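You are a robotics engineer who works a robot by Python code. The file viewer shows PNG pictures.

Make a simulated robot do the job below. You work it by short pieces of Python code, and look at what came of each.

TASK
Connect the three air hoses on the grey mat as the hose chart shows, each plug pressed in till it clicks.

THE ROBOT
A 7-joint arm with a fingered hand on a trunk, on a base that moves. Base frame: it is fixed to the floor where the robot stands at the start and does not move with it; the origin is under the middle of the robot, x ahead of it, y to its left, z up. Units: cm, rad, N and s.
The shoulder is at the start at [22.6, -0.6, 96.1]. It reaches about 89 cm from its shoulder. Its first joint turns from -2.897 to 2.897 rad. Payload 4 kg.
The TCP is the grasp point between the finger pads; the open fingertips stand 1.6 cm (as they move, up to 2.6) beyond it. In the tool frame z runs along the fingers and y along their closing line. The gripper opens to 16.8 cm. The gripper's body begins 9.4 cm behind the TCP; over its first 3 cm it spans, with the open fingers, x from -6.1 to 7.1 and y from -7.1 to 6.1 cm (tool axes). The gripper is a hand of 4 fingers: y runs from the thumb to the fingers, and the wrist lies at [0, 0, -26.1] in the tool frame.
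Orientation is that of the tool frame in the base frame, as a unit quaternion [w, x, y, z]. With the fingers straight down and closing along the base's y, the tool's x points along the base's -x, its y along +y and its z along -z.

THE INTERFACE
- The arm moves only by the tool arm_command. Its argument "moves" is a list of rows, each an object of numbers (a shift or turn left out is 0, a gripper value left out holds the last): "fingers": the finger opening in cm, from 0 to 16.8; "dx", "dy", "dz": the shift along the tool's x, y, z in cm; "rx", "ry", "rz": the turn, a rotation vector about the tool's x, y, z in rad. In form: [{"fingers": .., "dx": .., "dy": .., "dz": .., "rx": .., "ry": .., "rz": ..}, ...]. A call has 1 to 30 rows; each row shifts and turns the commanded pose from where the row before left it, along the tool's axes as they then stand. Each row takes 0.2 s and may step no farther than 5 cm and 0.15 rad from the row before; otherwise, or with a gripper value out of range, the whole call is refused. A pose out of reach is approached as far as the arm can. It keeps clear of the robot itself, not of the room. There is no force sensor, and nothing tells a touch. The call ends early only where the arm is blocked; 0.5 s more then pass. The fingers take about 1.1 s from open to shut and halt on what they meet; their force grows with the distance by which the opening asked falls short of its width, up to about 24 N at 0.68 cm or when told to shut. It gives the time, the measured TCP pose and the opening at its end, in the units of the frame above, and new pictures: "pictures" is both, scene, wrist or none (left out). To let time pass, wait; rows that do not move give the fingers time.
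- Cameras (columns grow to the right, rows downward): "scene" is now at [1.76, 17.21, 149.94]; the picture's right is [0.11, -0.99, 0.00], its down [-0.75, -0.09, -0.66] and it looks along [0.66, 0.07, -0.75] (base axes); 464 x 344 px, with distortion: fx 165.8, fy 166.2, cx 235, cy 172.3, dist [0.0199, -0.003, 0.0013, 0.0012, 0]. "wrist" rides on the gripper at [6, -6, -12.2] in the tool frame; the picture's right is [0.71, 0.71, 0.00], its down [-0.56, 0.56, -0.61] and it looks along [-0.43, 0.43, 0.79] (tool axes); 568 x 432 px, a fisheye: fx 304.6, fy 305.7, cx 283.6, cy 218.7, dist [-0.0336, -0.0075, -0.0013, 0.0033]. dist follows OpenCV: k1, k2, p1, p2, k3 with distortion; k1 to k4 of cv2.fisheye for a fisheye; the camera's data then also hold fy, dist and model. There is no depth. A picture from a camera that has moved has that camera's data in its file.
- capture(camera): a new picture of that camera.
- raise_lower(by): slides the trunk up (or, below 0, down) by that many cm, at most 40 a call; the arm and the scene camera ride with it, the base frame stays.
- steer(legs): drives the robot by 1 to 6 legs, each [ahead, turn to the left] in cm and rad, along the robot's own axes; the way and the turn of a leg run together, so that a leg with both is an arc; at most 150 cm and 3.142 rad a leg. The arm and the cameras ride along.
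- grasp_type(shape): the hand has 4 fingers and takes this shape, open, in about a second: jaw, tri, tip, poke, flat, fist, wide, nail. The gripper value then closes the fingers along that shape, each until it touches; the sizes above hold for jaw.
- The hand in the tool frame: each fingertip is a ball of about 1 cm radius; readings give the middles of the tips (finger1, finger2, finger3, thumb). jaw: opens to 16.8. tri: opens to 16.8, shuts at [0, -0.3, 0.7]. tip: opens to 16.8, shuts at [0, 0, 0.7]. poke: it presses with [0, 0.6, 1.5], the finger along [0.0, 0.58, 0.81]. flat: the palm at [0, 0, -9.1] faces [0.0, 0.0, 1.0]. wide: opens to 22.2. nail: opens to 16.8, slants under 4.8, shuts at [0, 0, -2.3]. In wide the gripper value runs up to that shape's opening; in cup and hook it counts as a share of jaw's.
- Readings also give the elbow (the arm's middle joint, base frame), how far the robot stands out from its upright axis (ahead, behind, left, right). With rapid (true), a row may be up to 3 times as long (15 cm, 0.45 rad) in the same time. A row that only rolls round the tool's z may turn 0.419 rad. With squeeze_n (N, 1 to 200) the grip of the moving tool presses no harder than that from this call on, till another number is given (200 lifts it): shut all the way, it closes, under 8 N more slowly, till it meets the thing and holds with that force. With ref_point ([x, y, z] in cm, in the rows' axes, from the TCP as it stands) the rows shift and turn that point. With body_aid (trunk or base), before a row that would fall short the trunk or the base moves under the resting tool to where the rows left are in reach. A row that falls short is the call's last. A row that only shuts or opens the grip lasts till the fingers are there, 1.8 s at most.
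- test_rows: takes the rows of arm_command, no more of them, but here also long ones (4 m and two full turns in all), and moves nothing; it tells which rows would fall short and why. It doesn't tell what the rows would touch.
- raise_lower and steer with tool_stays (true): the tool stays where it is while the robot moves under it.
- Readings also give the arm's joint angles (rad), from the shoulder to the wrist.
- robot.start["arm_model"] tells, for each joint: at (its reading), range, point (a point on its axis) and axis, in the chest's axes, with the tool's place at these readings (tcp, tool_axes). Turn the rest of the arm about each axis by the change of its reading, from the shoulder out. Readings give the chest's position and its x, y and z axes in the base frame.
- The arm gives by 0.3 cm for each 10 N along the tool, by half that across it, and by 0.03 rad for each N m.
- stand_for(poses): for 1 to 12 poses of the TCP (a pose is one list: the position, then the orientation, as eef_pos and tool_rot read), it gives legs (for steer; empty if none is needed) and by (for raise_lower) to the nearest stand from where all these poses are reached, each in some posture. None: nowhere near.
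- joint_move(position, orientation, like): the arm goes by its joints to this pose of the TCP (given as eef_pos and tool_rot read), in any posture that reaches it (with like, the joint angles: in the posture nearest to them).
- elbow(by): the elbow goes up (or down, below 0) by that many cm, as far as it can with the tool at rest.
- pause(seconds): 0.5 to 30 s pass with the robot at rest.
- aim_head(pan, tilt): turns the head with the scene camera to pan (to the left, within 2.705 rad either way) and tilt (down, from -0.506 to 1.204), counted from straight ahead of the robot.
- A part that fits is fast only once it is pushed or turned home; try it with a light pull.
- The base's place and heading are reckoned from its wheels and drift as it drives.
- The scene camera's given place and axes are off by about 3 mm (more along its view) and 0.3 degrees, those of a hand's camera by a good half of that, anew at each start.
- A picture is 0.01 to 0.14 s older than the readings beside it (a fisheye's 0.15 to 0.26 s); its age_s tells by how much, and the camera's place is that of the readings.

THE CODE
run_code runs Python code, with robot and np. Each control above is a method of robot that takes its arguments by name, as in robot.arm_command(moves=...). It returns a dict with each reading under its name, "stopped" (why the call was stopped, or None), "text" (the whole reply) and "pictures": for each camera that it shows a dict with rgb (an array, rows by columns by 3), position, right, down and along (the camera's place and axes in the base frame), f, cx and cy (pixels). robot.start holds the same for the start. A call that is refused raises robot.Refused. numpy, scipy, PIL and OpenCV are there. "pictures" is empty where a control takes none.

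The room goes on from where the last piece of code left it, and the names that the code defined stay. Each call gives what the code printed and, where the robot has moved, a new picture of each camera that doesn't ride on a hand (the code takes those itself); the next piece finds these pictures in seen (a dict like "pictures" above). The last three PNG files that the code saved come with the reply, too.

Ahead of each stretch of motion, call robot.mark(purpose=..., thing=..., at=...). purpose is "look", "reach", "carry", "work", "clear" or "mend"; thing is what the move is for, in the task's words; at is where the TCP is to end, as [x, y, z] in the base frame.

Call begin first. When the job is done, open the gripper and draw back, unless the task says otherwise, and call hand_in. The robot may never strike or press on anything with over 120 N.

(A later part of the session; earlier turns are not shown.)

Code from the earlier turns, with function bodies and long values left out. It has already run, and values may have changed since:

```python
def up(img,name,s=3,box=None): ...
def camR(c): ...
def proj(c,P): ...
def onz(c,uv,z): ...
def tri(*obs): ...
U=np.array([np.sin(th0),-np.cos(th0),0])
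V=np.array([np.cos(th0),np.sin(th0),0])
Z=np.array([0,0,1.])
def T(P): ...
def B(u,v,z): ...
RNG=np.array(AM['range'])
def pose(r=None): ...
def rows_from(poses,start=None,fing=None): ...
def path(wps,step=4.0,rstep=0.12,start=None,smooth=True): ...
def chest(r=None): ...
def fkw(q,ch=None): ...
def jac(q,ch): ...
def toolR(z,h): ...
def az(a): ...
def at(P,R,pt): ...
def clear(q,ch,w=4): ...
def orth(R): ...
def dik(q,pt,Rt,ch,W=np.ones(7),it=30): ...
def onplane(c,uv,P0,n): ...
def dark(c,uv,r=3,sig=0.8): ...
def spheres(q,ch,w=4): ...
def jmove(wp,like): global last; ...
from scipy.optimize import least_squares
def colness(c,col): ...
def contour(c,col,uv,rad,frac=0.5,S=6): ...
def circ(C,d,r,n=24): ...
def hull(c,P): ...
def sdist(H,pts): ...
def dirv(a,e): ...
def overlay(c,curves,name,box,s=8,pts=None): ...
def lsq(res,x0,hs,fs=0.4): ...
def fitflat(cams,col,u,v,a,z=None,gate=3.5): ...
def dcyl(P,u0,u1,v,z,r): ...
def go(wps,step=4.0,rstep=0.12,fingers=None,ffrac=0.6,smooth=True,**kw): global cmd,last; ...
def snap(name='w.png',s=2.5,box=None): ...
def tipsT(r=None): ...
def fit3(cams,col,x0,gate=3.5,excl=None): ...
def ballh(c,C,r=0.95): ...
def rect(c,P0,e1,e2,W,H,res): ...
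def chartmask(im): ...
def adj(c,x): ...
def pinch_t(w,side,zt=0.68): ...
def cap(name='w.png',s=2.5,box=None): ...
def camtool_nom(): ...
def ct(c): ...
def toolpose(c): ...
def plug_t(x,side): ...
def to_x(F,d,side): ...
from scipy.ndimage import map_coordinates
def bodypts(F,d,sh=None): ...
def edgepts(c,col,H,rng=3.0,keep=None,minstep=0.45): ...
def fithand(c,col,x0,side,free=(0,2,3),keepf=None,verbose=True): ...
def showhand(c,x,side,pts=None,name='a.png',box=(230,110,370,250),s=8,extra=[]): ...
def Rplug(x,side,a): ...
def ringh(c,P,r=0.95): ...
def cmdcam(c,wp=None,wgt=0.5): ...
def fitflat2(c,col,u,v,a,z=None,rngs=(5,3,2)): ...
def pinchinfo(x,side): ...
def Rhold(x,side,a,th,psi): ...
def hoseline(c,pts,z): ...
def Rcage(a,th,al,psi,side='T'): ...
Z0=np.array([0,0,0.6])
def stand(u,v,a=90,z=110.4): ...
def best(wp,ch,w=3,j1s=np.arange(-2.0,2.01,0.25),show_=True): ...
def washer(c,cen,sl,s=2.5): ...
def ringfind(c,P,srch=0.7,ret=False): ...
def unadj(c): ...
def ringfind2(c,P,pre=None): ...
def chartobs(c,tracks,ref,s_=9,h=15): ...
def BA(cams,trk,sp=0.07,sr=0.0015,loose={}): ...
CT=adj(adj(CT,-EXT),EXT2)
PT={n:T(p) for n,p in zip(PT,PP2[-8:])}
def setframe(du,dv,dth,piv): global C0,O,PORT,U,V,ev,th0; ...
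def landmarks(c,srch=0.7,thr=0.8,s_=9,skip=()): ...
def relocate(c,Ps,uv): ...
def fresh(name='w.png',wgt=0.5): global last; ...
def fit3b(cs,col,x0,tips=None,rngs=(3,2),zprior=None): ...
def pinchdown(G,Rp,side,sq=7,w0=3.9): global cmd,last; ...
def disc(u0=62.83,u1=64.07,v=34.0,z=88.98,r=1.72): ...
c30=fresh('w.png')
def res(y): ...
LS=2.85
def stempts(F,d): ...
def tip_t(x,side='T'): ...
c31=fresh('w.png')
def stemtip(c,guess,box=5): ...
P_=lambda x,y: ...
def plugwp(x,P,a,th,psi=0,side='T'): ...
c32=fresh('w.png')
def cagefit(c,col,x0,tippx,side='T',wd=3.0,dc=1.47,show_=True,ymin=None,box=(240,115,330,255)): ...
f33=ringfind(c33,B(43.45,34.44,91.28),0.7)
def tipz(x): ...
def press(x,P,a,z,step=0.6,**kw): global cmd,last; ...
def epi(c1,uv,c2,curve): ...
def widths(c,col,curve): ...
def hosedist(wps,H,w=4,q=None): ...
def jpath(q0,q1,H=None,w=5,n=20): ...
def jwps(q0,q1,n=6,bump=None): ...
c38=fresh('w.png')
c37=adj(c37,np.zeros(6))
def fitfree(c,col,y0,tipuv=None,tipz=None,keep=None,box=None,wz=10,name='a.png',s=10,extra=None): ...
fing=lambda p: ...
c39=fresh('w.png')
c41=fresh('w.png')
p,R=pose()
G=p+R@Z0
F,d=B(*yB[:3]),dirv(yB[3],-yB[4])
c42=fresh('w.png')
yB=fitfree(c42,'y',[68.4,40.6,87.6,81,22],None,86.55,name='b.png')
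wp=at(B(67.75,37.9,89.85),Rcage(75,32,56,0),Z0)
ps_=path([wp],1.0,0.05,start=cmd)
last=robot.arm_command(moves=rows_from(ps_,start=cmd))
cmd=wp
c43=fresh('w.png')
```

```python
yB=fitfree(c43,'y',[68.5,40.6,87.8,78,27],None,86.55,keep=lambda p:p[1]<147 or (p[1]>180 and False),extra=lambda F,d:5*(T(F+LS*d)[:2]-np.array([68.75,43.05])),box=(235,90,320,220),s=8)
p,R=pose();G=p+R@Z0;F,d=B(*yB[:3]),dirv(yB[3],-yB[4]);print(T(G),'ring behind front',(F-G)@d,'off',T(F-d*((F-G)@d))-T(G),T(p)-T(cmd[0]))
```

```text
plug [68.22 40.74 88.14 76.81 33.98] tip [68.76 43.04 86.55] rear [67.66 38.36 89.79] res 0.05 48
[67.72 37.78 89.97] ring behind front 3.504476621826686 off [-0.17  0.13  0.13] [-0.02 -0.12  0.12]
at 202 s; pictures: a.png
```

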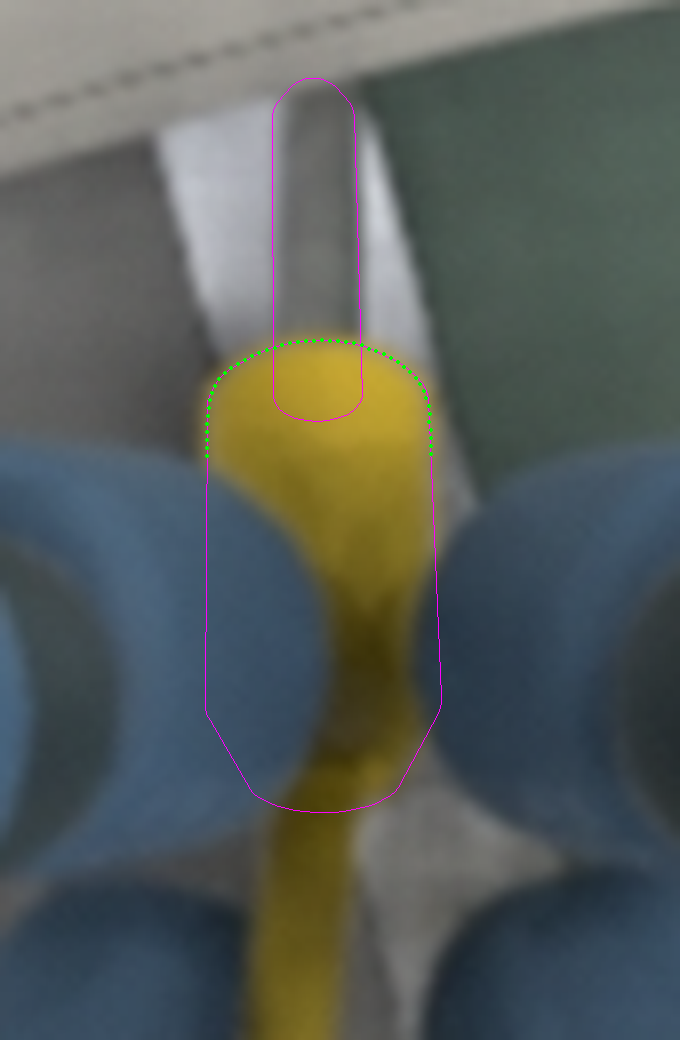

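```python
wp=at(B(67.85,39.35,89.05),Rcage(75,32,56,0),Z0)
ps_=path([wp],0.7,0.05,start=cmd)
robot.mark(purpose='reach',thing='yellow hose, second plug',at=[float(x) for x in wp[0]])
last=robot.arm_command(moves=rows_from(ps_,start=cmd,fing=[2.7]*len(ps_)));cmd=wp;print(last['fingertips'])
c44=fresh('w.png');print(T(pose()[0])-T(cmd[0]))
up(c44['rgb'],'b.png',8,(230,115,340,265))
```

```text
[[2.22, 0.03, 0.68], [-0.02, 2.31, 0.72], [-2.79, -0.06, 0.81], [0.02, -2.32, 0.55]]
[-0.04  0.05  0.03]
at 204 s; pictures: scene, w.png, b.png
```

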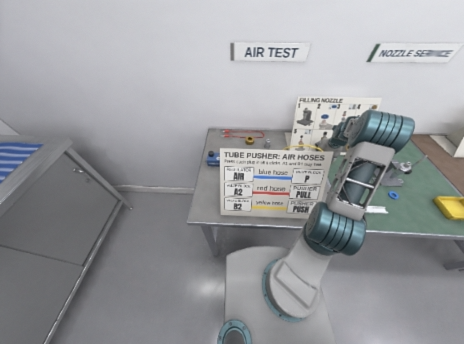

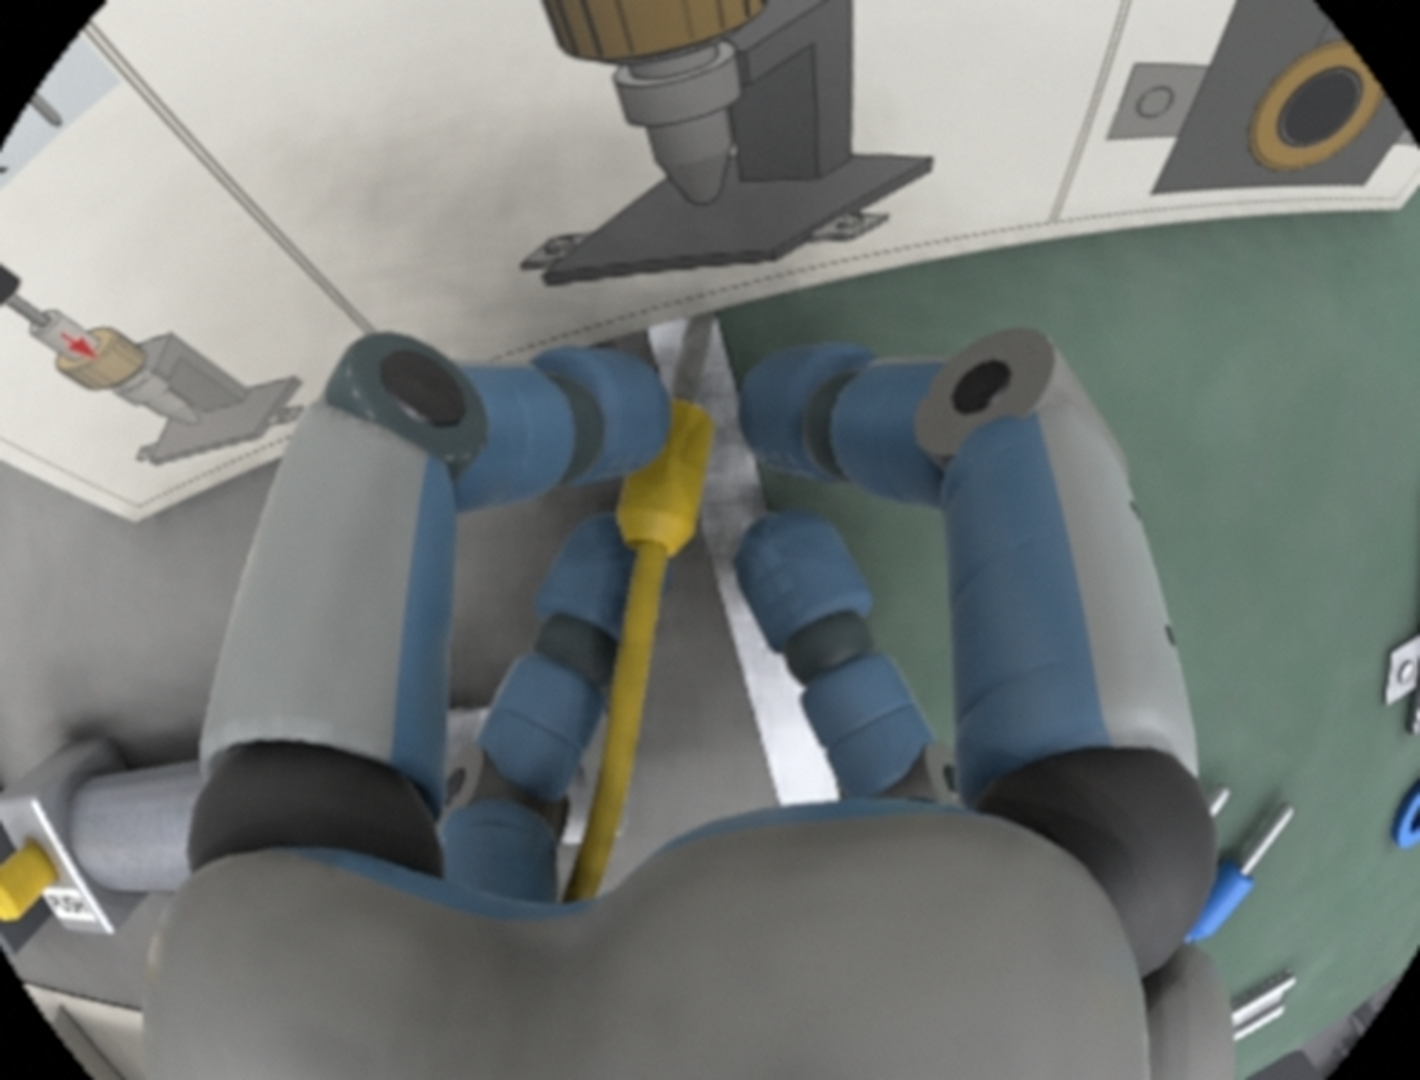

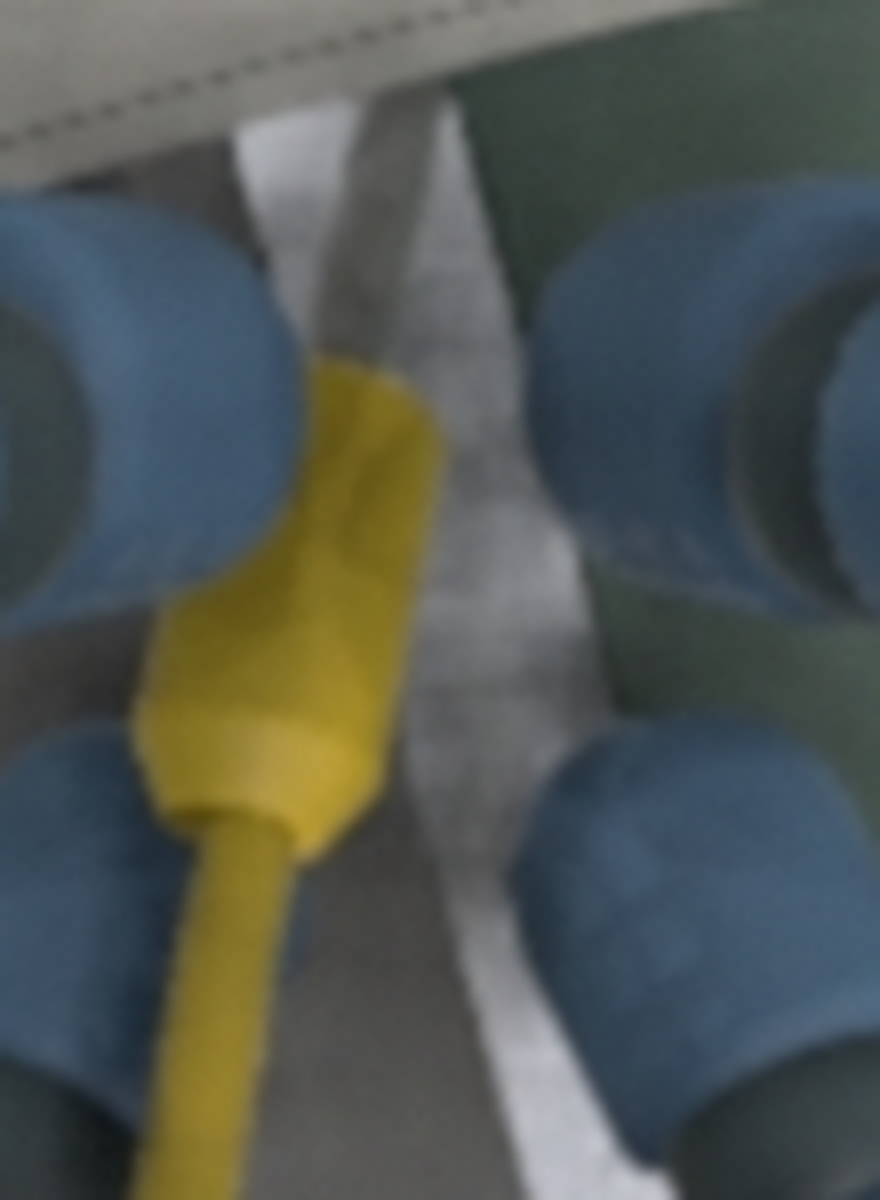

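```python
nl=lambda p:np.hypot(p[0]-244,p[1]-165)>26.5
yB=fitfree(c44,'y',[67.6,40.9,88.1,62,33],None,86.55,keep=nl,extra=lambda F,d:2*(proj(c44,F+2.5*d)-np.array([279.5,129.0])),box=(230,115,320,235),s=8)
p,R=pose();G=p+R@Z0;F,d=B(*yB[:3]),dirv(yB[3],-yB[4]);print(T(G),'ring behind front',(F-G)@d,'off',T(F-d*((F-G)@d))-T(G))
tp=np.array([p+R@np.array(t) for t in last['fingertips']]);print(np.linalg.norm(np.cross(tp-F,d),axis=1),(F-tp)@d)
```

```text
plug [67.72 40.87 88.16 62.9  33.66] tip [68.8  42.98 86.58] rear [66.6  38.68 89.79] res 0.12 111
[67.81 39.39 89.08] ring behind front 1.5688193271697177 off [-0.69  0.31 -0.05]
[2.51 2.89 1.73 1.72] [0.42 2.05 2.6  1.03]
at 204 s; pictures: a.png
```

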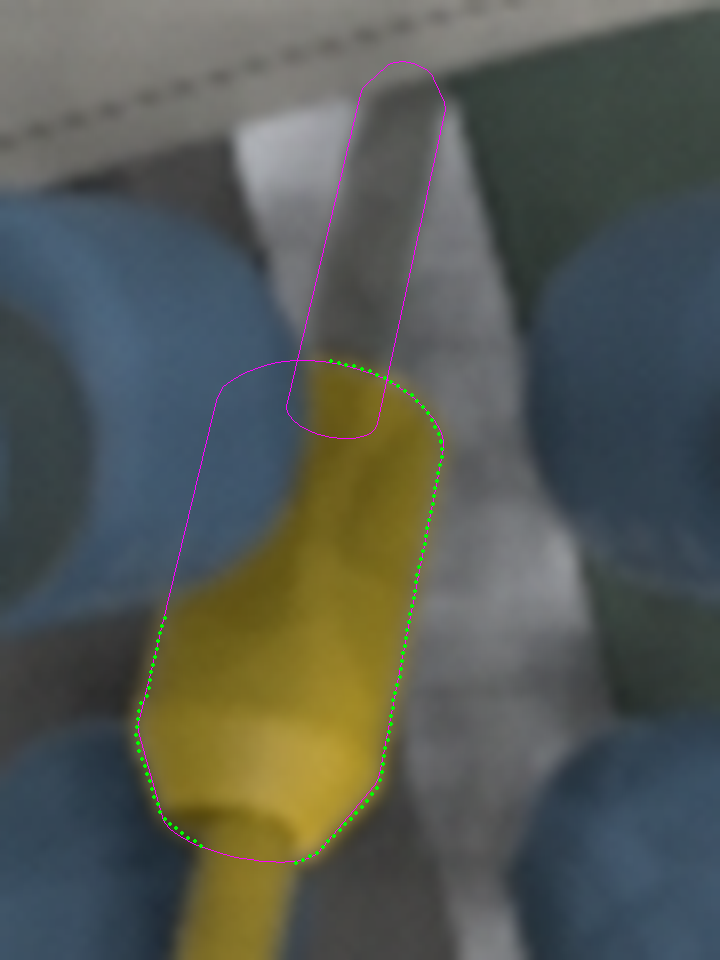

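```python
Rg=Rcage(66,32,58,0)
wp=at(B(67.72,39.3,89.05),Rg,Z0)
robot.mark(purpose='reach',thing='yellow hose, second plug',at=[float(x) for x in wp[0]])
ps_=path([wp],0.7,0.09,start=cmd)
last=robot.arm_command(moves=rows_from(ps_,start=cmd)+[dict(fingers=0.0)],squeeze_n=12);cmd=wp;print(last['fingertips'],last['gripper_width'])
wps=[at(B(67.35,38.45,89.45),Rg,Z0),at(B(66.8,37.3,94.5),Rg,Z0)]
robot.mark(purpose='carry',thing='yellow hose, second plug',at=[float(x) for x in wps[-1][0]])
go(wps,step=1.5,squeeze_n=20)
c45=fresh('w.png');print(last['fingertips'])
up(c45['rgb'],'b.png',8,(230,115,340,265))
```

```text
[[1.46, -0.01, 0.72], [0.01, 1.31, 0.73], [-2.36, -0.02, 0.64], [0.03, -2.34, 0.73]] 2.06
t 207.5 stopped None tcp [81.12 26.1  95.2 ] T [66.64 36.96 95.2 ] w 1.7 q [0.67, -0.271, 0.389, 1.843, 0.021, 0.456, 2.396] elbowT [ 53.45   3.28 133.53] trunk [-58.8, 0.2]
  errT [-0.05 -0.1   0.16] [ 3. -1.  5.] tips [[1.0, -0.06, 0.75], [0.03, 0.8, 0.74], [-1.78, 0.03, 0.4], [-0.03, -1.88, 0.51]]
[[1.0, -0.06, 0.75], [0.03, 0.8, 0.74], [-1.78, 0.03, 0.4], [-0.03, -1.88, 0.51]]
at 208 s; pictures: scene, w.png, b.png
```

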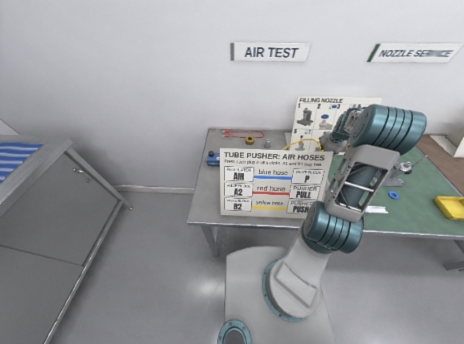

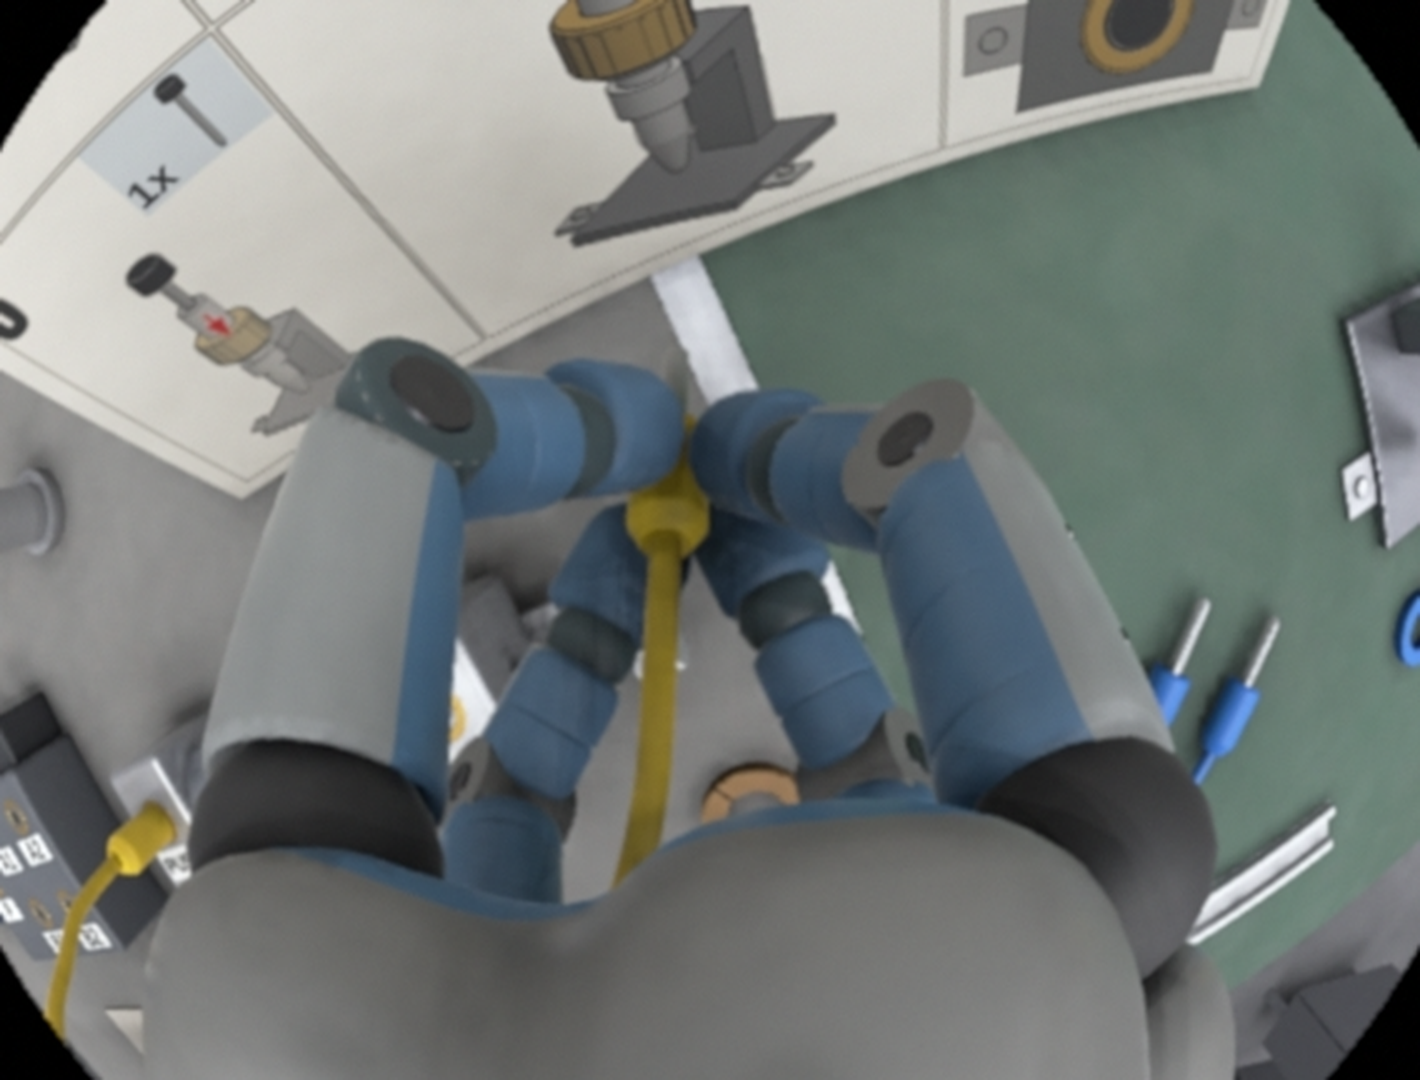

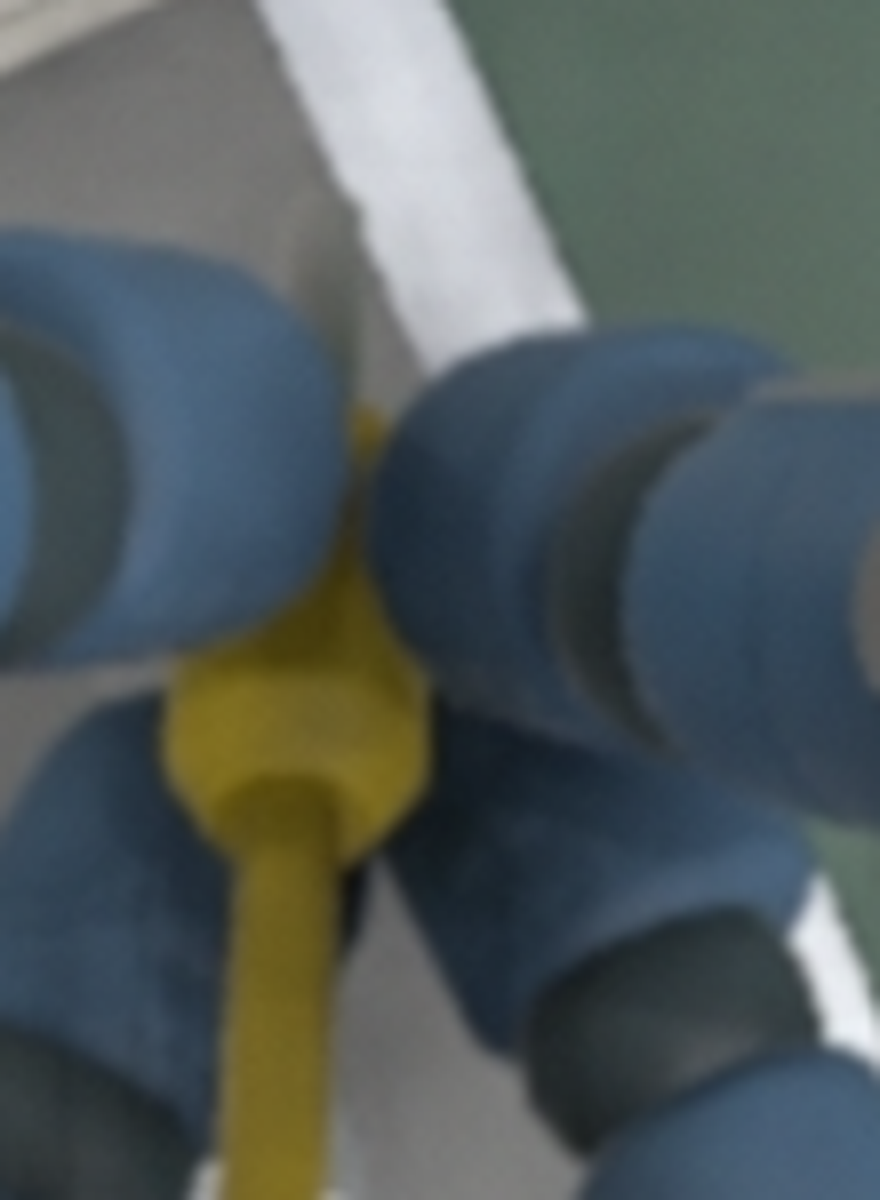

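```python
x45=cagefit(c45,'y',[0.2,-0.6,2.3,78,0],P_(323,197),dc=1.45,ymin=198,box=(230,125,320,245))
def sim2(wps,q=None,ch=None,w=2,H=None):
    q=np.array(last['joint angles'] if q is None else q,float);ch=ch or chest();st=fkw(q,ch)[:2]
    if H is not None:
        H=[np.array([B(*h) for h in hh]) for hh in H];H=np.concatenate([np.linspace(a,b,8) for hh in H for a,b in zip(hh[:-1],hh[1:])])
    for wp in wps:
        worst={};em=0;mm=9;sv=99;dq=0
        for pp,RR in path([wp],start=st,step=2,rstep=0.06):
            q_=q;q,e=dik(q,pp,RR,ch);em=max(em,e);mm=min(mm,np.minimum(q-RNG[:,0],RNG[:,1]-q).min());dq=max(dq,abs(q-q_).max())
            sv=min(sv,np.linalg.svd(jac(q,ch)[2])[1][-1])
            for d,n,l in clear(q,ch,w):
                if d<worst.get(n,(99,))[0]:worst[n]=(d,n,l)
            if H is not None:
                for nm,c_,r_ in spheres(q,ch,w):
                    d=np.linalg.norm(H-c_,axis=1).min()-r_-.3
                    if d<worst.get('hose',(99,))[0]:worst['hose']=(round(float(d),1),'hose',nm)
        st=wp;print(np.round(T(wp[0]),1),'q',q,'err %.2f marg %.2f sv %.1f dq %.2f'%(em,mm,sv,dq),sorted(worst.values())[:3])
    return q
LA=[(43.3,34.4,91.3),(43.3,34.4,95),(44.5,34,98),(46.5,33,100.5),(49.4,30.9,102.4),(52.5,27.7,103.2)]
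for a in (170,190,210):
    print(a)
    wps=[at(B(60,41,101),toolR(dirv(85,-62),az(100)+.5*Z),Z0),at(B(45,44,103),toolR(dirv(100,-62),az(140)+.3*Z),Z0),at(B(33,38.5,101.5),toolR(dirv(100,-75),az(a-10)),Z0),plugwp(x45,B(31.1,32.0,93.5),a,90),plugwp(x45,B(31.1,32.0,88),a,90)]
    sim2(wps,H=[LA])
```

```text
x [ 0.58 -0.7   1.81 76.25  0.11] dist [1.43 1.54 1.57 1.2 ] behind front [0.99 1.31 1.82 1.1 ] tip [ 0.4  -1.38  4.58] res 0.1725543025372615
170
[ 60.   40.7 101.5] q [ 0.67 -0.34  0.33  1.7  -0.12  0.63  2.01] err 0.02 marg 0.63 sv 9.9 dq 0.04 [(3.6, 'pusher', 'dist'), (4.5, 'chart1', 'J5'), (5.9, 'hose', 'palm')]
[ 45.   43.7 103.5] q [ 0.55 -0.48  0.33  1.63 -0.13  0.7   1.59] err 0.02 marg 0.86 sv 9.6 dq 0.04 [(3.1, 'hose', 'prox'), (5.2, 'chart2', 'dist'), (8.7, 'pusher', 'dist')]
[ 33.   38.3 102.1] q [ 0.37 -0.59  0.32  1.61  0.04  0.95  1.34] err 0.01 marg 0.93 sv 9.6 dq 0.03 [(4.0, 'hose', 'prox'), (7.0, 'chart2', 'dist'), (9.4, 'valve', 'dist')]
[31.4 32.7 98.3] q [ 0.16 -0.59  0.51  1.48  0.62  1.24  0.84] err 0.02 marg 0.77 sv 5.3 dq 0.09 [(5.8, 'valve', 'dist'), (7.8, 'chart1', 'palm'), (9.2, 'table', 'link1')]
[31.4 32.7 92.8] q [ 0.2  -0.62  0.58  1.56  0.44  1.1   1.03] err 0.00 marg 0.79 sv 5.8 dq 0.07 [(0.3, 'valve', 'dist'), (4.9, 'chart1', 'J5'), (5.5, 'table', 'dist')]
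190
[ 60.   40.7 101.5] q [ 0.67 -0.34  0.33  1.7  -0.12  0.63  2.01] err 0.02 marg 0.63 sv 9.9 dq 0.04 [(3.6, 'pusher', 'dist'), (4.5, 'chart1', 'J5'), (5.9, 'hose', 'palm')]
[ 45.   43.7 103.5] q [ 0.55 -0.48  0.33  1.63 -0.13  0.7   1.59] err 0.02 marg 0.86 sv 9.6 dq 0.04 [(3.1, 'hose', 'prox'), (5.2, 'chart2', 'dist'), (8.7, 'pusher', 'dist')]
[ 33.   38.3 102.1] q [ 0.4  -0.62  0.33  1.6   0.04  0.95  1.01] err 0.02 marg 0.93 sv 9.6 dq 0.05 [(3.9, 'hose', 'prox'), (6.8, 'chart2', 'dist'), (9.6, 'table', 'link1')]
[31.1 32.7 98.3] q [ 0.21 -0.67  0.45  1.58  0.56  1.14  0.6 ] err 0.02 marg 0.87 sv 7.1 dq 0.08 [(5.8, 'valve', 'dist'), (7.0, 'chart1', 'palm'), (8.6, 'hose', 'prox')]
[31.1 32.7 92.8] q [ 0.24 -0.7   0.53  1.65  0.43  0.99  0.74] err 0.02 marg 0.89 sv 7.5 dq 0.05 [(0.3, 'valve', 'dist'), (4.1, 'chart1', 'J5'), (5.5, 'table', 'dist')]
210
[ 60.   40.7 101.5] q [ 0.67 -0.34  0.33  1.7  -0.12  0.63  2.01] err 0.02 marg 0.63 sv 9.9 dq 0.04 [(3.6, 'pusher', 'dist'), (4.5, 'chart1', 'J5'), (5.9, 'hose', 'palm')]
[ 45.   43.7 103.5] q [ 0.55 -0.48  0.33  1.63 -0.13  0.7   1.59] err 0.02 marg 0.86 sv 9.6 dq 0.04 [(3.1, 'hose', 'prox'), (5.2, 'chart2', 'dist'), (8.7, 'pusher', 'dist')]
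[ 33.   38.3 102.1] q [ 0.42 -0.65  0.34  1.59  0.04  0.95  0.68] err 0.01 marg 0.93 sv 9.6 dq 0.05 [(3.9, 'hose', 'prox'), (6.7, 'chart2', 'dist'), (9.4, 'chart1', 'cam')]
[30.9 32.7 98.3] q [ 0.27 -0.75  0.38  1.67  0.49  1.04  0.35] err 0.02 marg 0.90 sv 8.7 dq 0.08 [(4.5, 'chart1', 'cam'), (5.8, 'valve', 'dist'), (8.0, 'hose', 'prox')]
[30.9 32.7 92.8] q [ 0.29 -0.77  0.47  1.74  0.39  0.89  0.47] err 0.02 marg 0.82 sv 9.0 dq 0.05 [(0.3, 'valve', 'dist'), (3.7, 'chart1', 'J5'), (5.5, 'table', 'dist')]
at 208 s; pictures: a.png
```

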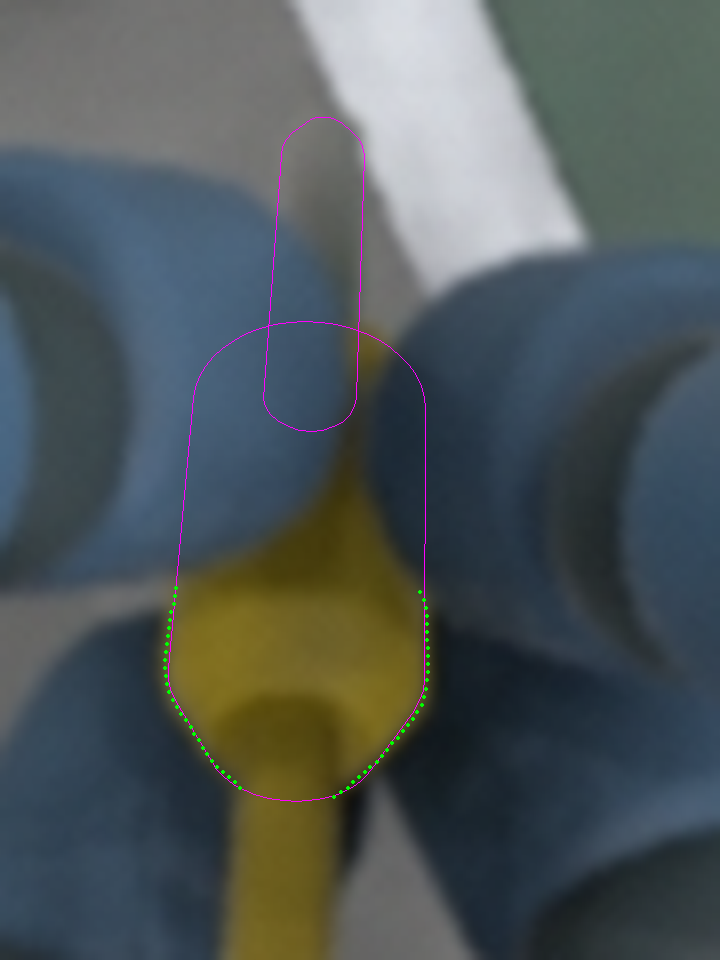

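```python
a=200
wps=[at(B(60,41,101),toolR(dirv(85,-62),az(100)+.5*Z),Z0),at(B(45,44,103),toolR(dirv(100,-62),az(140)+.3*Z),Z0),at(B(33,38.5,101.5),toolR(dirv(100,-75),az(a-10)),Z0),plugwp(x45,B(31.1,32.0,93.5),a,90)]
robot.mark(purpose='carry',thing='yellow hose, plug to valve B2',at=[float(x) for x in wps[-1][0]])
go(wps,step=3.2,rstep=0.12,squeeze_n=22)
c46=fresh('w.png');print(last['fingertips'])
up(c46['rgb'],'b.png',8,(220,95,330,245))
```

```text
t 213.6 stopped None tcp [63.58 57.37 98.28] T [31.06 32.53 98.28] w 1.7 q [0.225, -0.703, 0.412, 1.634, 0.52, 1.082, 0.482] elbowT [ 34.79   5.97 132.92] trunk [-58.8, 0.2]
  errT [ 0.08 -0.17  0.03] [ 0.  2. -2.] tips [[1.0, -0.06, 0.75], [0.03, 0.8, 0.74], [-1.71, 0.05, 0.36], [-0.03, -1.88, 0.51]]
[[1.0, -0.06, 0.75], [0.03, 0.8, 0.74], [-1.71, 0.05, 0.36], [-0.03, -1.88, 0.51]]
at 214 s; pictures: scene, w.png, b.png
```

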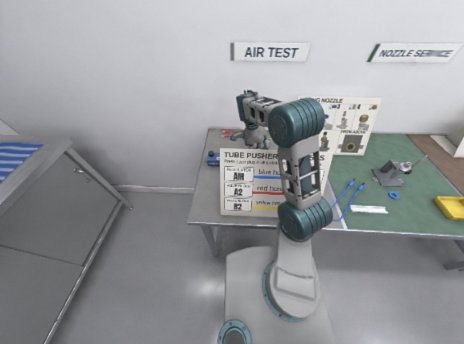

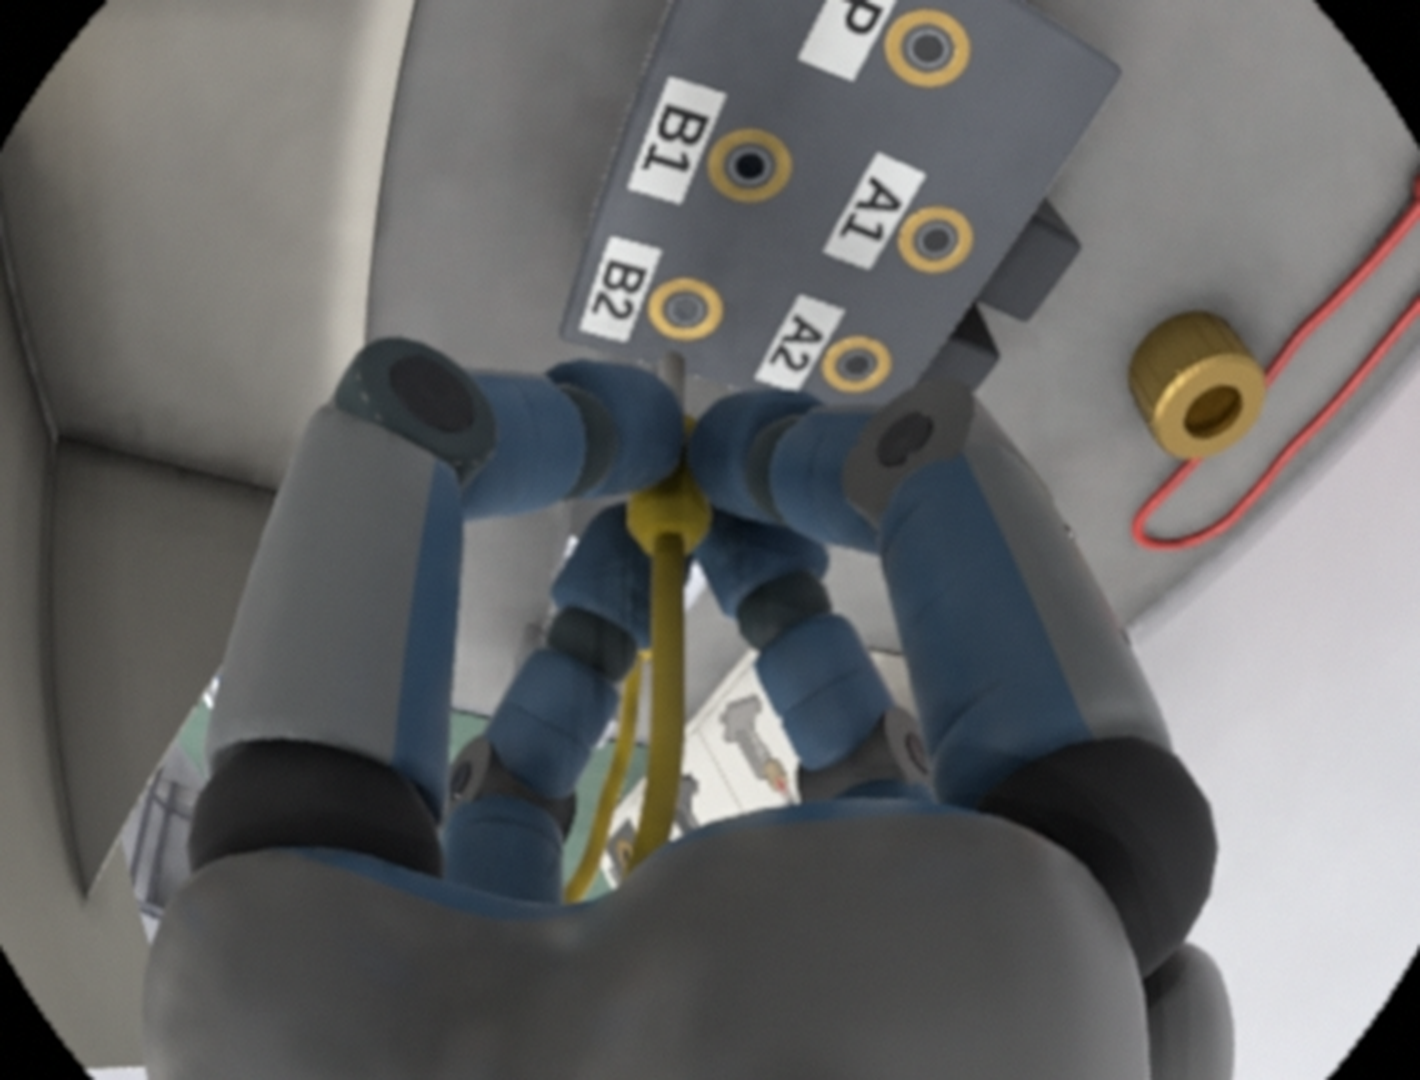

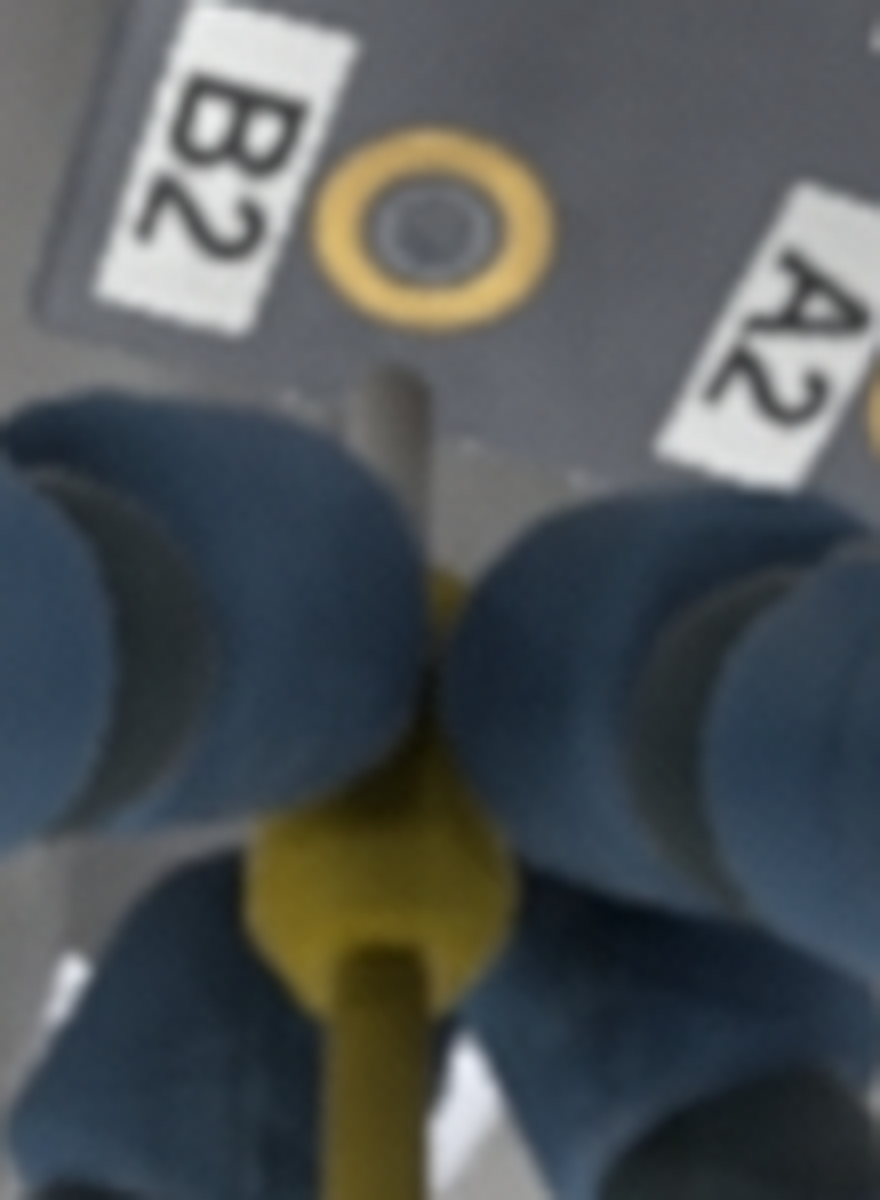

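```python
x46=cagefit(c46,'y',x45,(220+391/8-.5,95+366/8-.5),dc=1.45,ymin=198,box=(230,110,320,240))
obs={}
for n in ['B2','B1','A2','A1','P']:
    f=ringfind(c46,B(*PT[n]),0.9);obs[n]=f[0];print(n,PT[n],f[1:],T(onz(c46,f[0],91.28)))
for nm,c_ in [('c31',c31),('c38',c38),('c39',c39),('c45',c45),('c30',c30)]:
    for n in obs:
        f=ringfind(c_,B(*PT[n]),0.9)
        if f and f[1]>0.8: P,e=tri((c46,obs[n]),(c_,f[0]));print(nm,n,T(P),e)
p,R=pose();print('tip',T(p+R@tip_t(x46)),'cmd tip',T(cmd[0]+cmd[1]@tip_t(x46)))
```

```text
x [ 0.58 -0.73  1.8  77.75 -1.18] dist [1.43 1.56 1.56 1.17] behind front [1.02 1.3  1.78 1.09] tip [ 0.28 -1.4   4.58] res 0.19033310237680376
B2 [31.11 32.02 91.15] (0.9588680863380432, array([0.28, 0.13])) [31.3  32.12 91.28]
B1 [26.68 32.02 91.11] (0.9631347060203552, array([0.24, 0.14])) [26.85 32.13 91.28]
A2 [31.11 37.04 91.12] (0.9537737965583801, array([0.29, 0.21])) [31.31 37.17 91.28]
A1 [26.68 37.03 91.11] (0.9660306572914124, array([0.24, 0.24])) [26.86 37.19 91.28]
P [22.34 34.4  91.17] (0.9743446707725525, array([0.08, 0.2 ])) [22.4  34.57 91.28]
tip [31.35 31.79 93.51] cmd tip [31.2  31.94 93.52]
at 214 s; pictures: a.png
```

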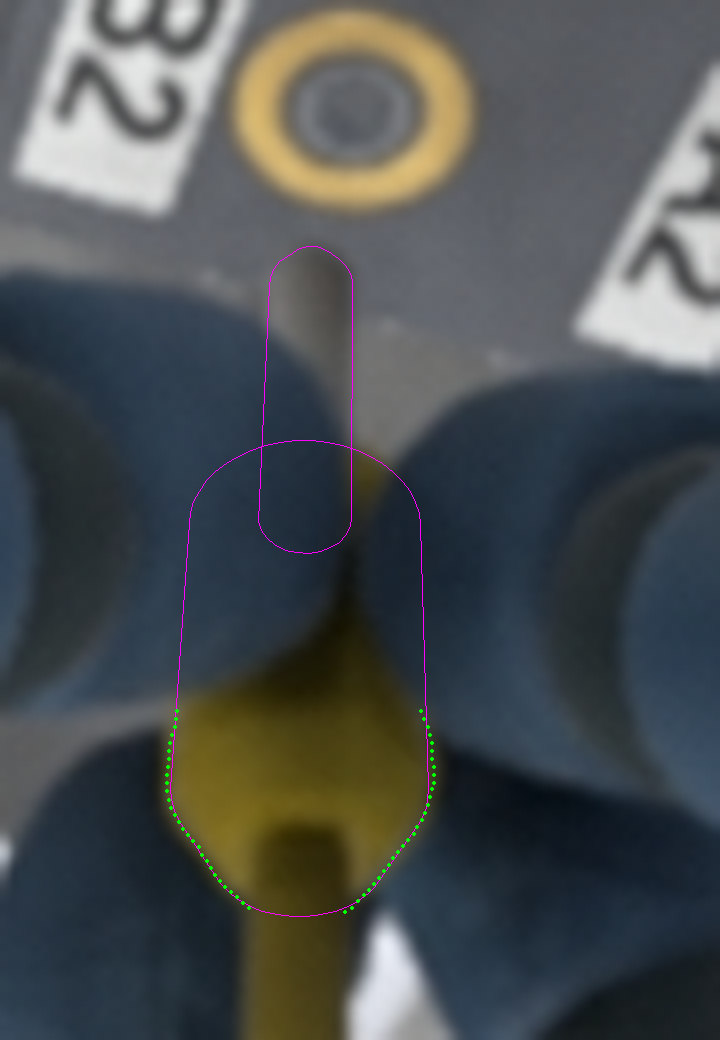

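```python
def ringsize(c,P):
    g=colness(c,'y');an=np.linspace(0,2*np.pi,72,endpoint=False);rs=np.arange(0.3,1.4,0.02);ro=[];ri=[]
    for a_ in an:
        uv=proj(c,P+rs[:,None]*(np.cos(a_)*U+np.sin(a_)*V));v=map_coordinates(g,[uv[:,1],uv[:,0]],order=1)
        v=v-v[-5:].mean();w=np.maximum(v-0.4*v.max(),0);ro.append((w@rs)/w.sum())
    ro=np.array(ro);A=np.c_[np.ones(72),np.cos(an),np.sin(an)];k=np.linalg.lstsq(A,ro,rcond=None)[0];return k,np.std(ro-A@k)
for c_,uv,n in [(c32,f33 and ringfind(c32,B(43.45,34.44,91.28))[0],'PUSH'),(c37,ringfind(c37,B(*PT['PULL']),0.9)[0],'PULL')]+[(c46,obs[n],n) for n in obs]:
    P=onz(c_,uv,91.28);print(n,ringsize(c_,P),'height over',c_['position'][2]-91.28)
def cagefit(c,col,x0,tippx,side='T',wd=3.0,dc=1.47,show_=True,ymin=None,box=(240,115,330,255),keep=None):
    cT=ct(c);x=np.r_[np.array(x0,float)[:5],0.,dc];tp=np.array(last['fingertips'])
    for rng in (3.0,2.0,2.0):
        F,d=plug_t(x,side);a,b=proj(cT,[F,F-2.2*d]);t=(b-a)/np.linalg.norm(b-a)
        pts=edgepts(cT,col,hull(cT,bodypts(F,d)),rng,keep or (lambda p:(p-b)@t>-3 if ymin is None else p[1]>ymin))
        def res(y):
            F,d=plug_t(y,side);dist=np.linalg.norm(np.cross(tp-F,d),axis=1)
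            e=[] if tippx is None else 3*np.array([proj(cT,F+(LS-0.15)*d)[0]-tippx[0],proj(cT,stempts(F,d))[:,1].min()-tippx[1]])
            return np.r_[(sdist(hull(cT,bodypts(F,d)),pts)-y[5])*0.4,e,wd*(dist-y[6]),0.7*y[5],3*(y[6]-dc)]
        s_=least_squares(res,x,x_scale=[.1,.1,.1,2,2,.3,.1],jac=lambda y:np.array([(res(y+h)-res(y-h))/(2*h.sum()) for h in np.diag([.01,.01,.01,.2,.2,.05,.01])]).T);x=s_.x
    F,d=plug_t(x,side);print('x',x,'dist',np.linalg.norm(np.cross(tp-F,d),axis=1),'behind front',(F-tp)@d,'tip',tip_t(x),'res',np.std(s_.fun))
    if show_: showhand(c,x,side,pts,'a.png',box,8)
    return x[:5]
x46=cagefit(c46,'y',x46,(220+391/8-.5,95+366/8-.5),dc=1.45,ymin=198,box=(230,110,320,240),wd=5)
print('tip',T(p+R@tip_t(x46)),'cmd tip',T(cmd[0]+cmd[1]@tip_t(x46)))
```

```text
PUSH (array([ 0.78, -0.01, -0.01]), np.float64(0.0044824203218462874)) height over 16.365459353135094
PULL (array([ 0.87, -0.03,  0.42]), np.float64(0.19256888582836126)) height over 27.109107467977367
B2 (array([ 0.78, -0.01, -0.02]), np.float64(0.0027650583740230997)) height over 16.75803910128039
B1 (array([ 0.79, -0.01, -0.01]), np.float64(0.0021806808963590824)) height over 16.75803910128039
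A2 (array([ 0.78, -0.01, -0.01]), np.float64(0.004700745447628001)) height over 16.75803910128039
A1 (array([ 0.78, -0.01, -0.01]), np.float64(0.0028677456474233524)) height over 16.75803910128039
P (array([ 0.79, -0.01, -0.01]), np.float64(0.001757775608372097)) height over 16.75803910128039
x [ 0.46 -0.74  2.03 77.15 -1.15 -0.56  1.42] dist [1.49 1.47 1.37 1.33] behind front [1.21 1.51 2.   1.28] tip [ 0.21 -1.34  4.81] res 0.14789796100992053
tip [31.49 31.83 93.31] cmd tip [31.34 31.98 93.32]
at 214 s; pictures: a.png
```

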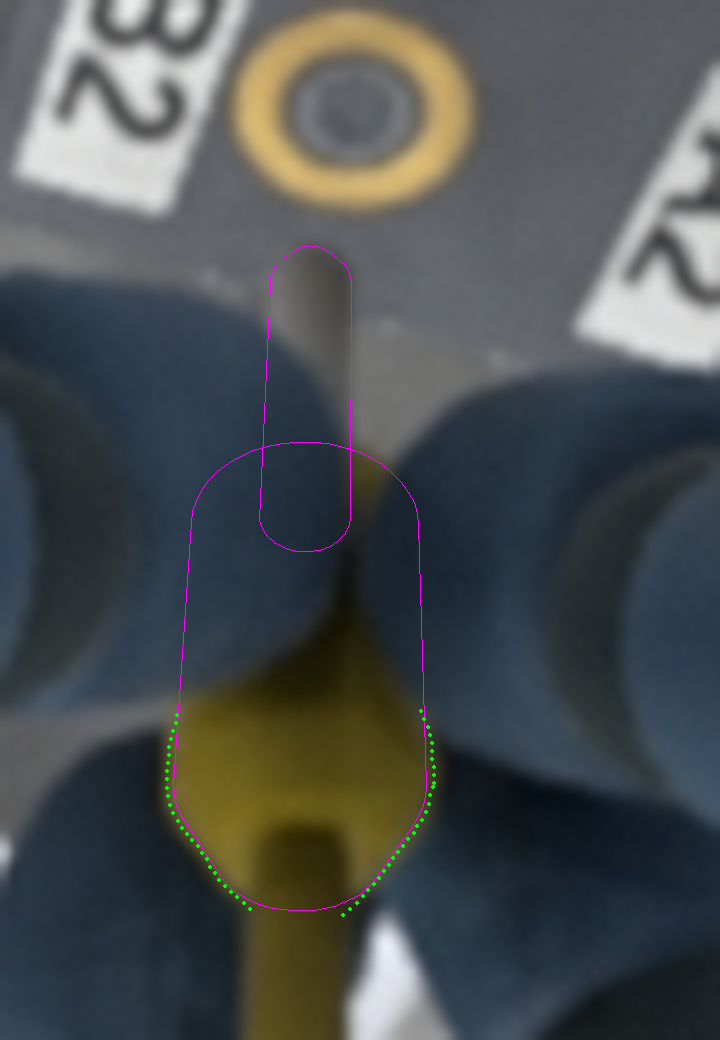

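```python
wp=plugwp(x46,B(31.26,32.13,91.75),200,90)
go([wp],step=1.0,rstep=0.05)
c47=fresh('w.png')
up(c47['rgb'],'b.png',12,(235,110,305,170))
f47=ringfind(c47,B(31.3,32.12,91.28),0.7);print(f47)
def relhole(c,uv,x,z=91.28):
    "hole against the tip, in the hand's own picture"
    Rc=camR(c)@camR(CT).T;pc=c['position']-Rc@CT['position'];tip=pc+Rc@tip_t(x);h=onz(c,uv,z);print('tip',T(tip),'hole',T(h),'diff',T(h)-T(tip));return T(h)-T(tip)
relhole(c47,f47[0],x46)
```

```text
t 215.1 stopped None tcp [63.78 57.5  96.75] T [31.02 32.77 96.75] w 1.7 q [0.236, -0.696, 0.429, 1.658, 0.459, 1.042, 0.627] elbowT [ 34.84   6.67 132.85] trunk [-58.8, 0.2]
  errT [-0.06 -0.04  0.05] [-1. -1. -3.] tips [[1.0, -0.06, 0.75], [0.03, 0.8, 0.74], [-1.71, 0.05, 0.36], [-0.03, -1.88, 0.51]]
(array([268.84, 137.71]), 0.8969934582710266, array([-0.11, -0.03]))
tip [31.26 32.08 91.72] hole [31.19 32.09 91.28] diff [-0.07  0.   -0.44]
at 216 s; pictures: scene, w.png, b.png
```

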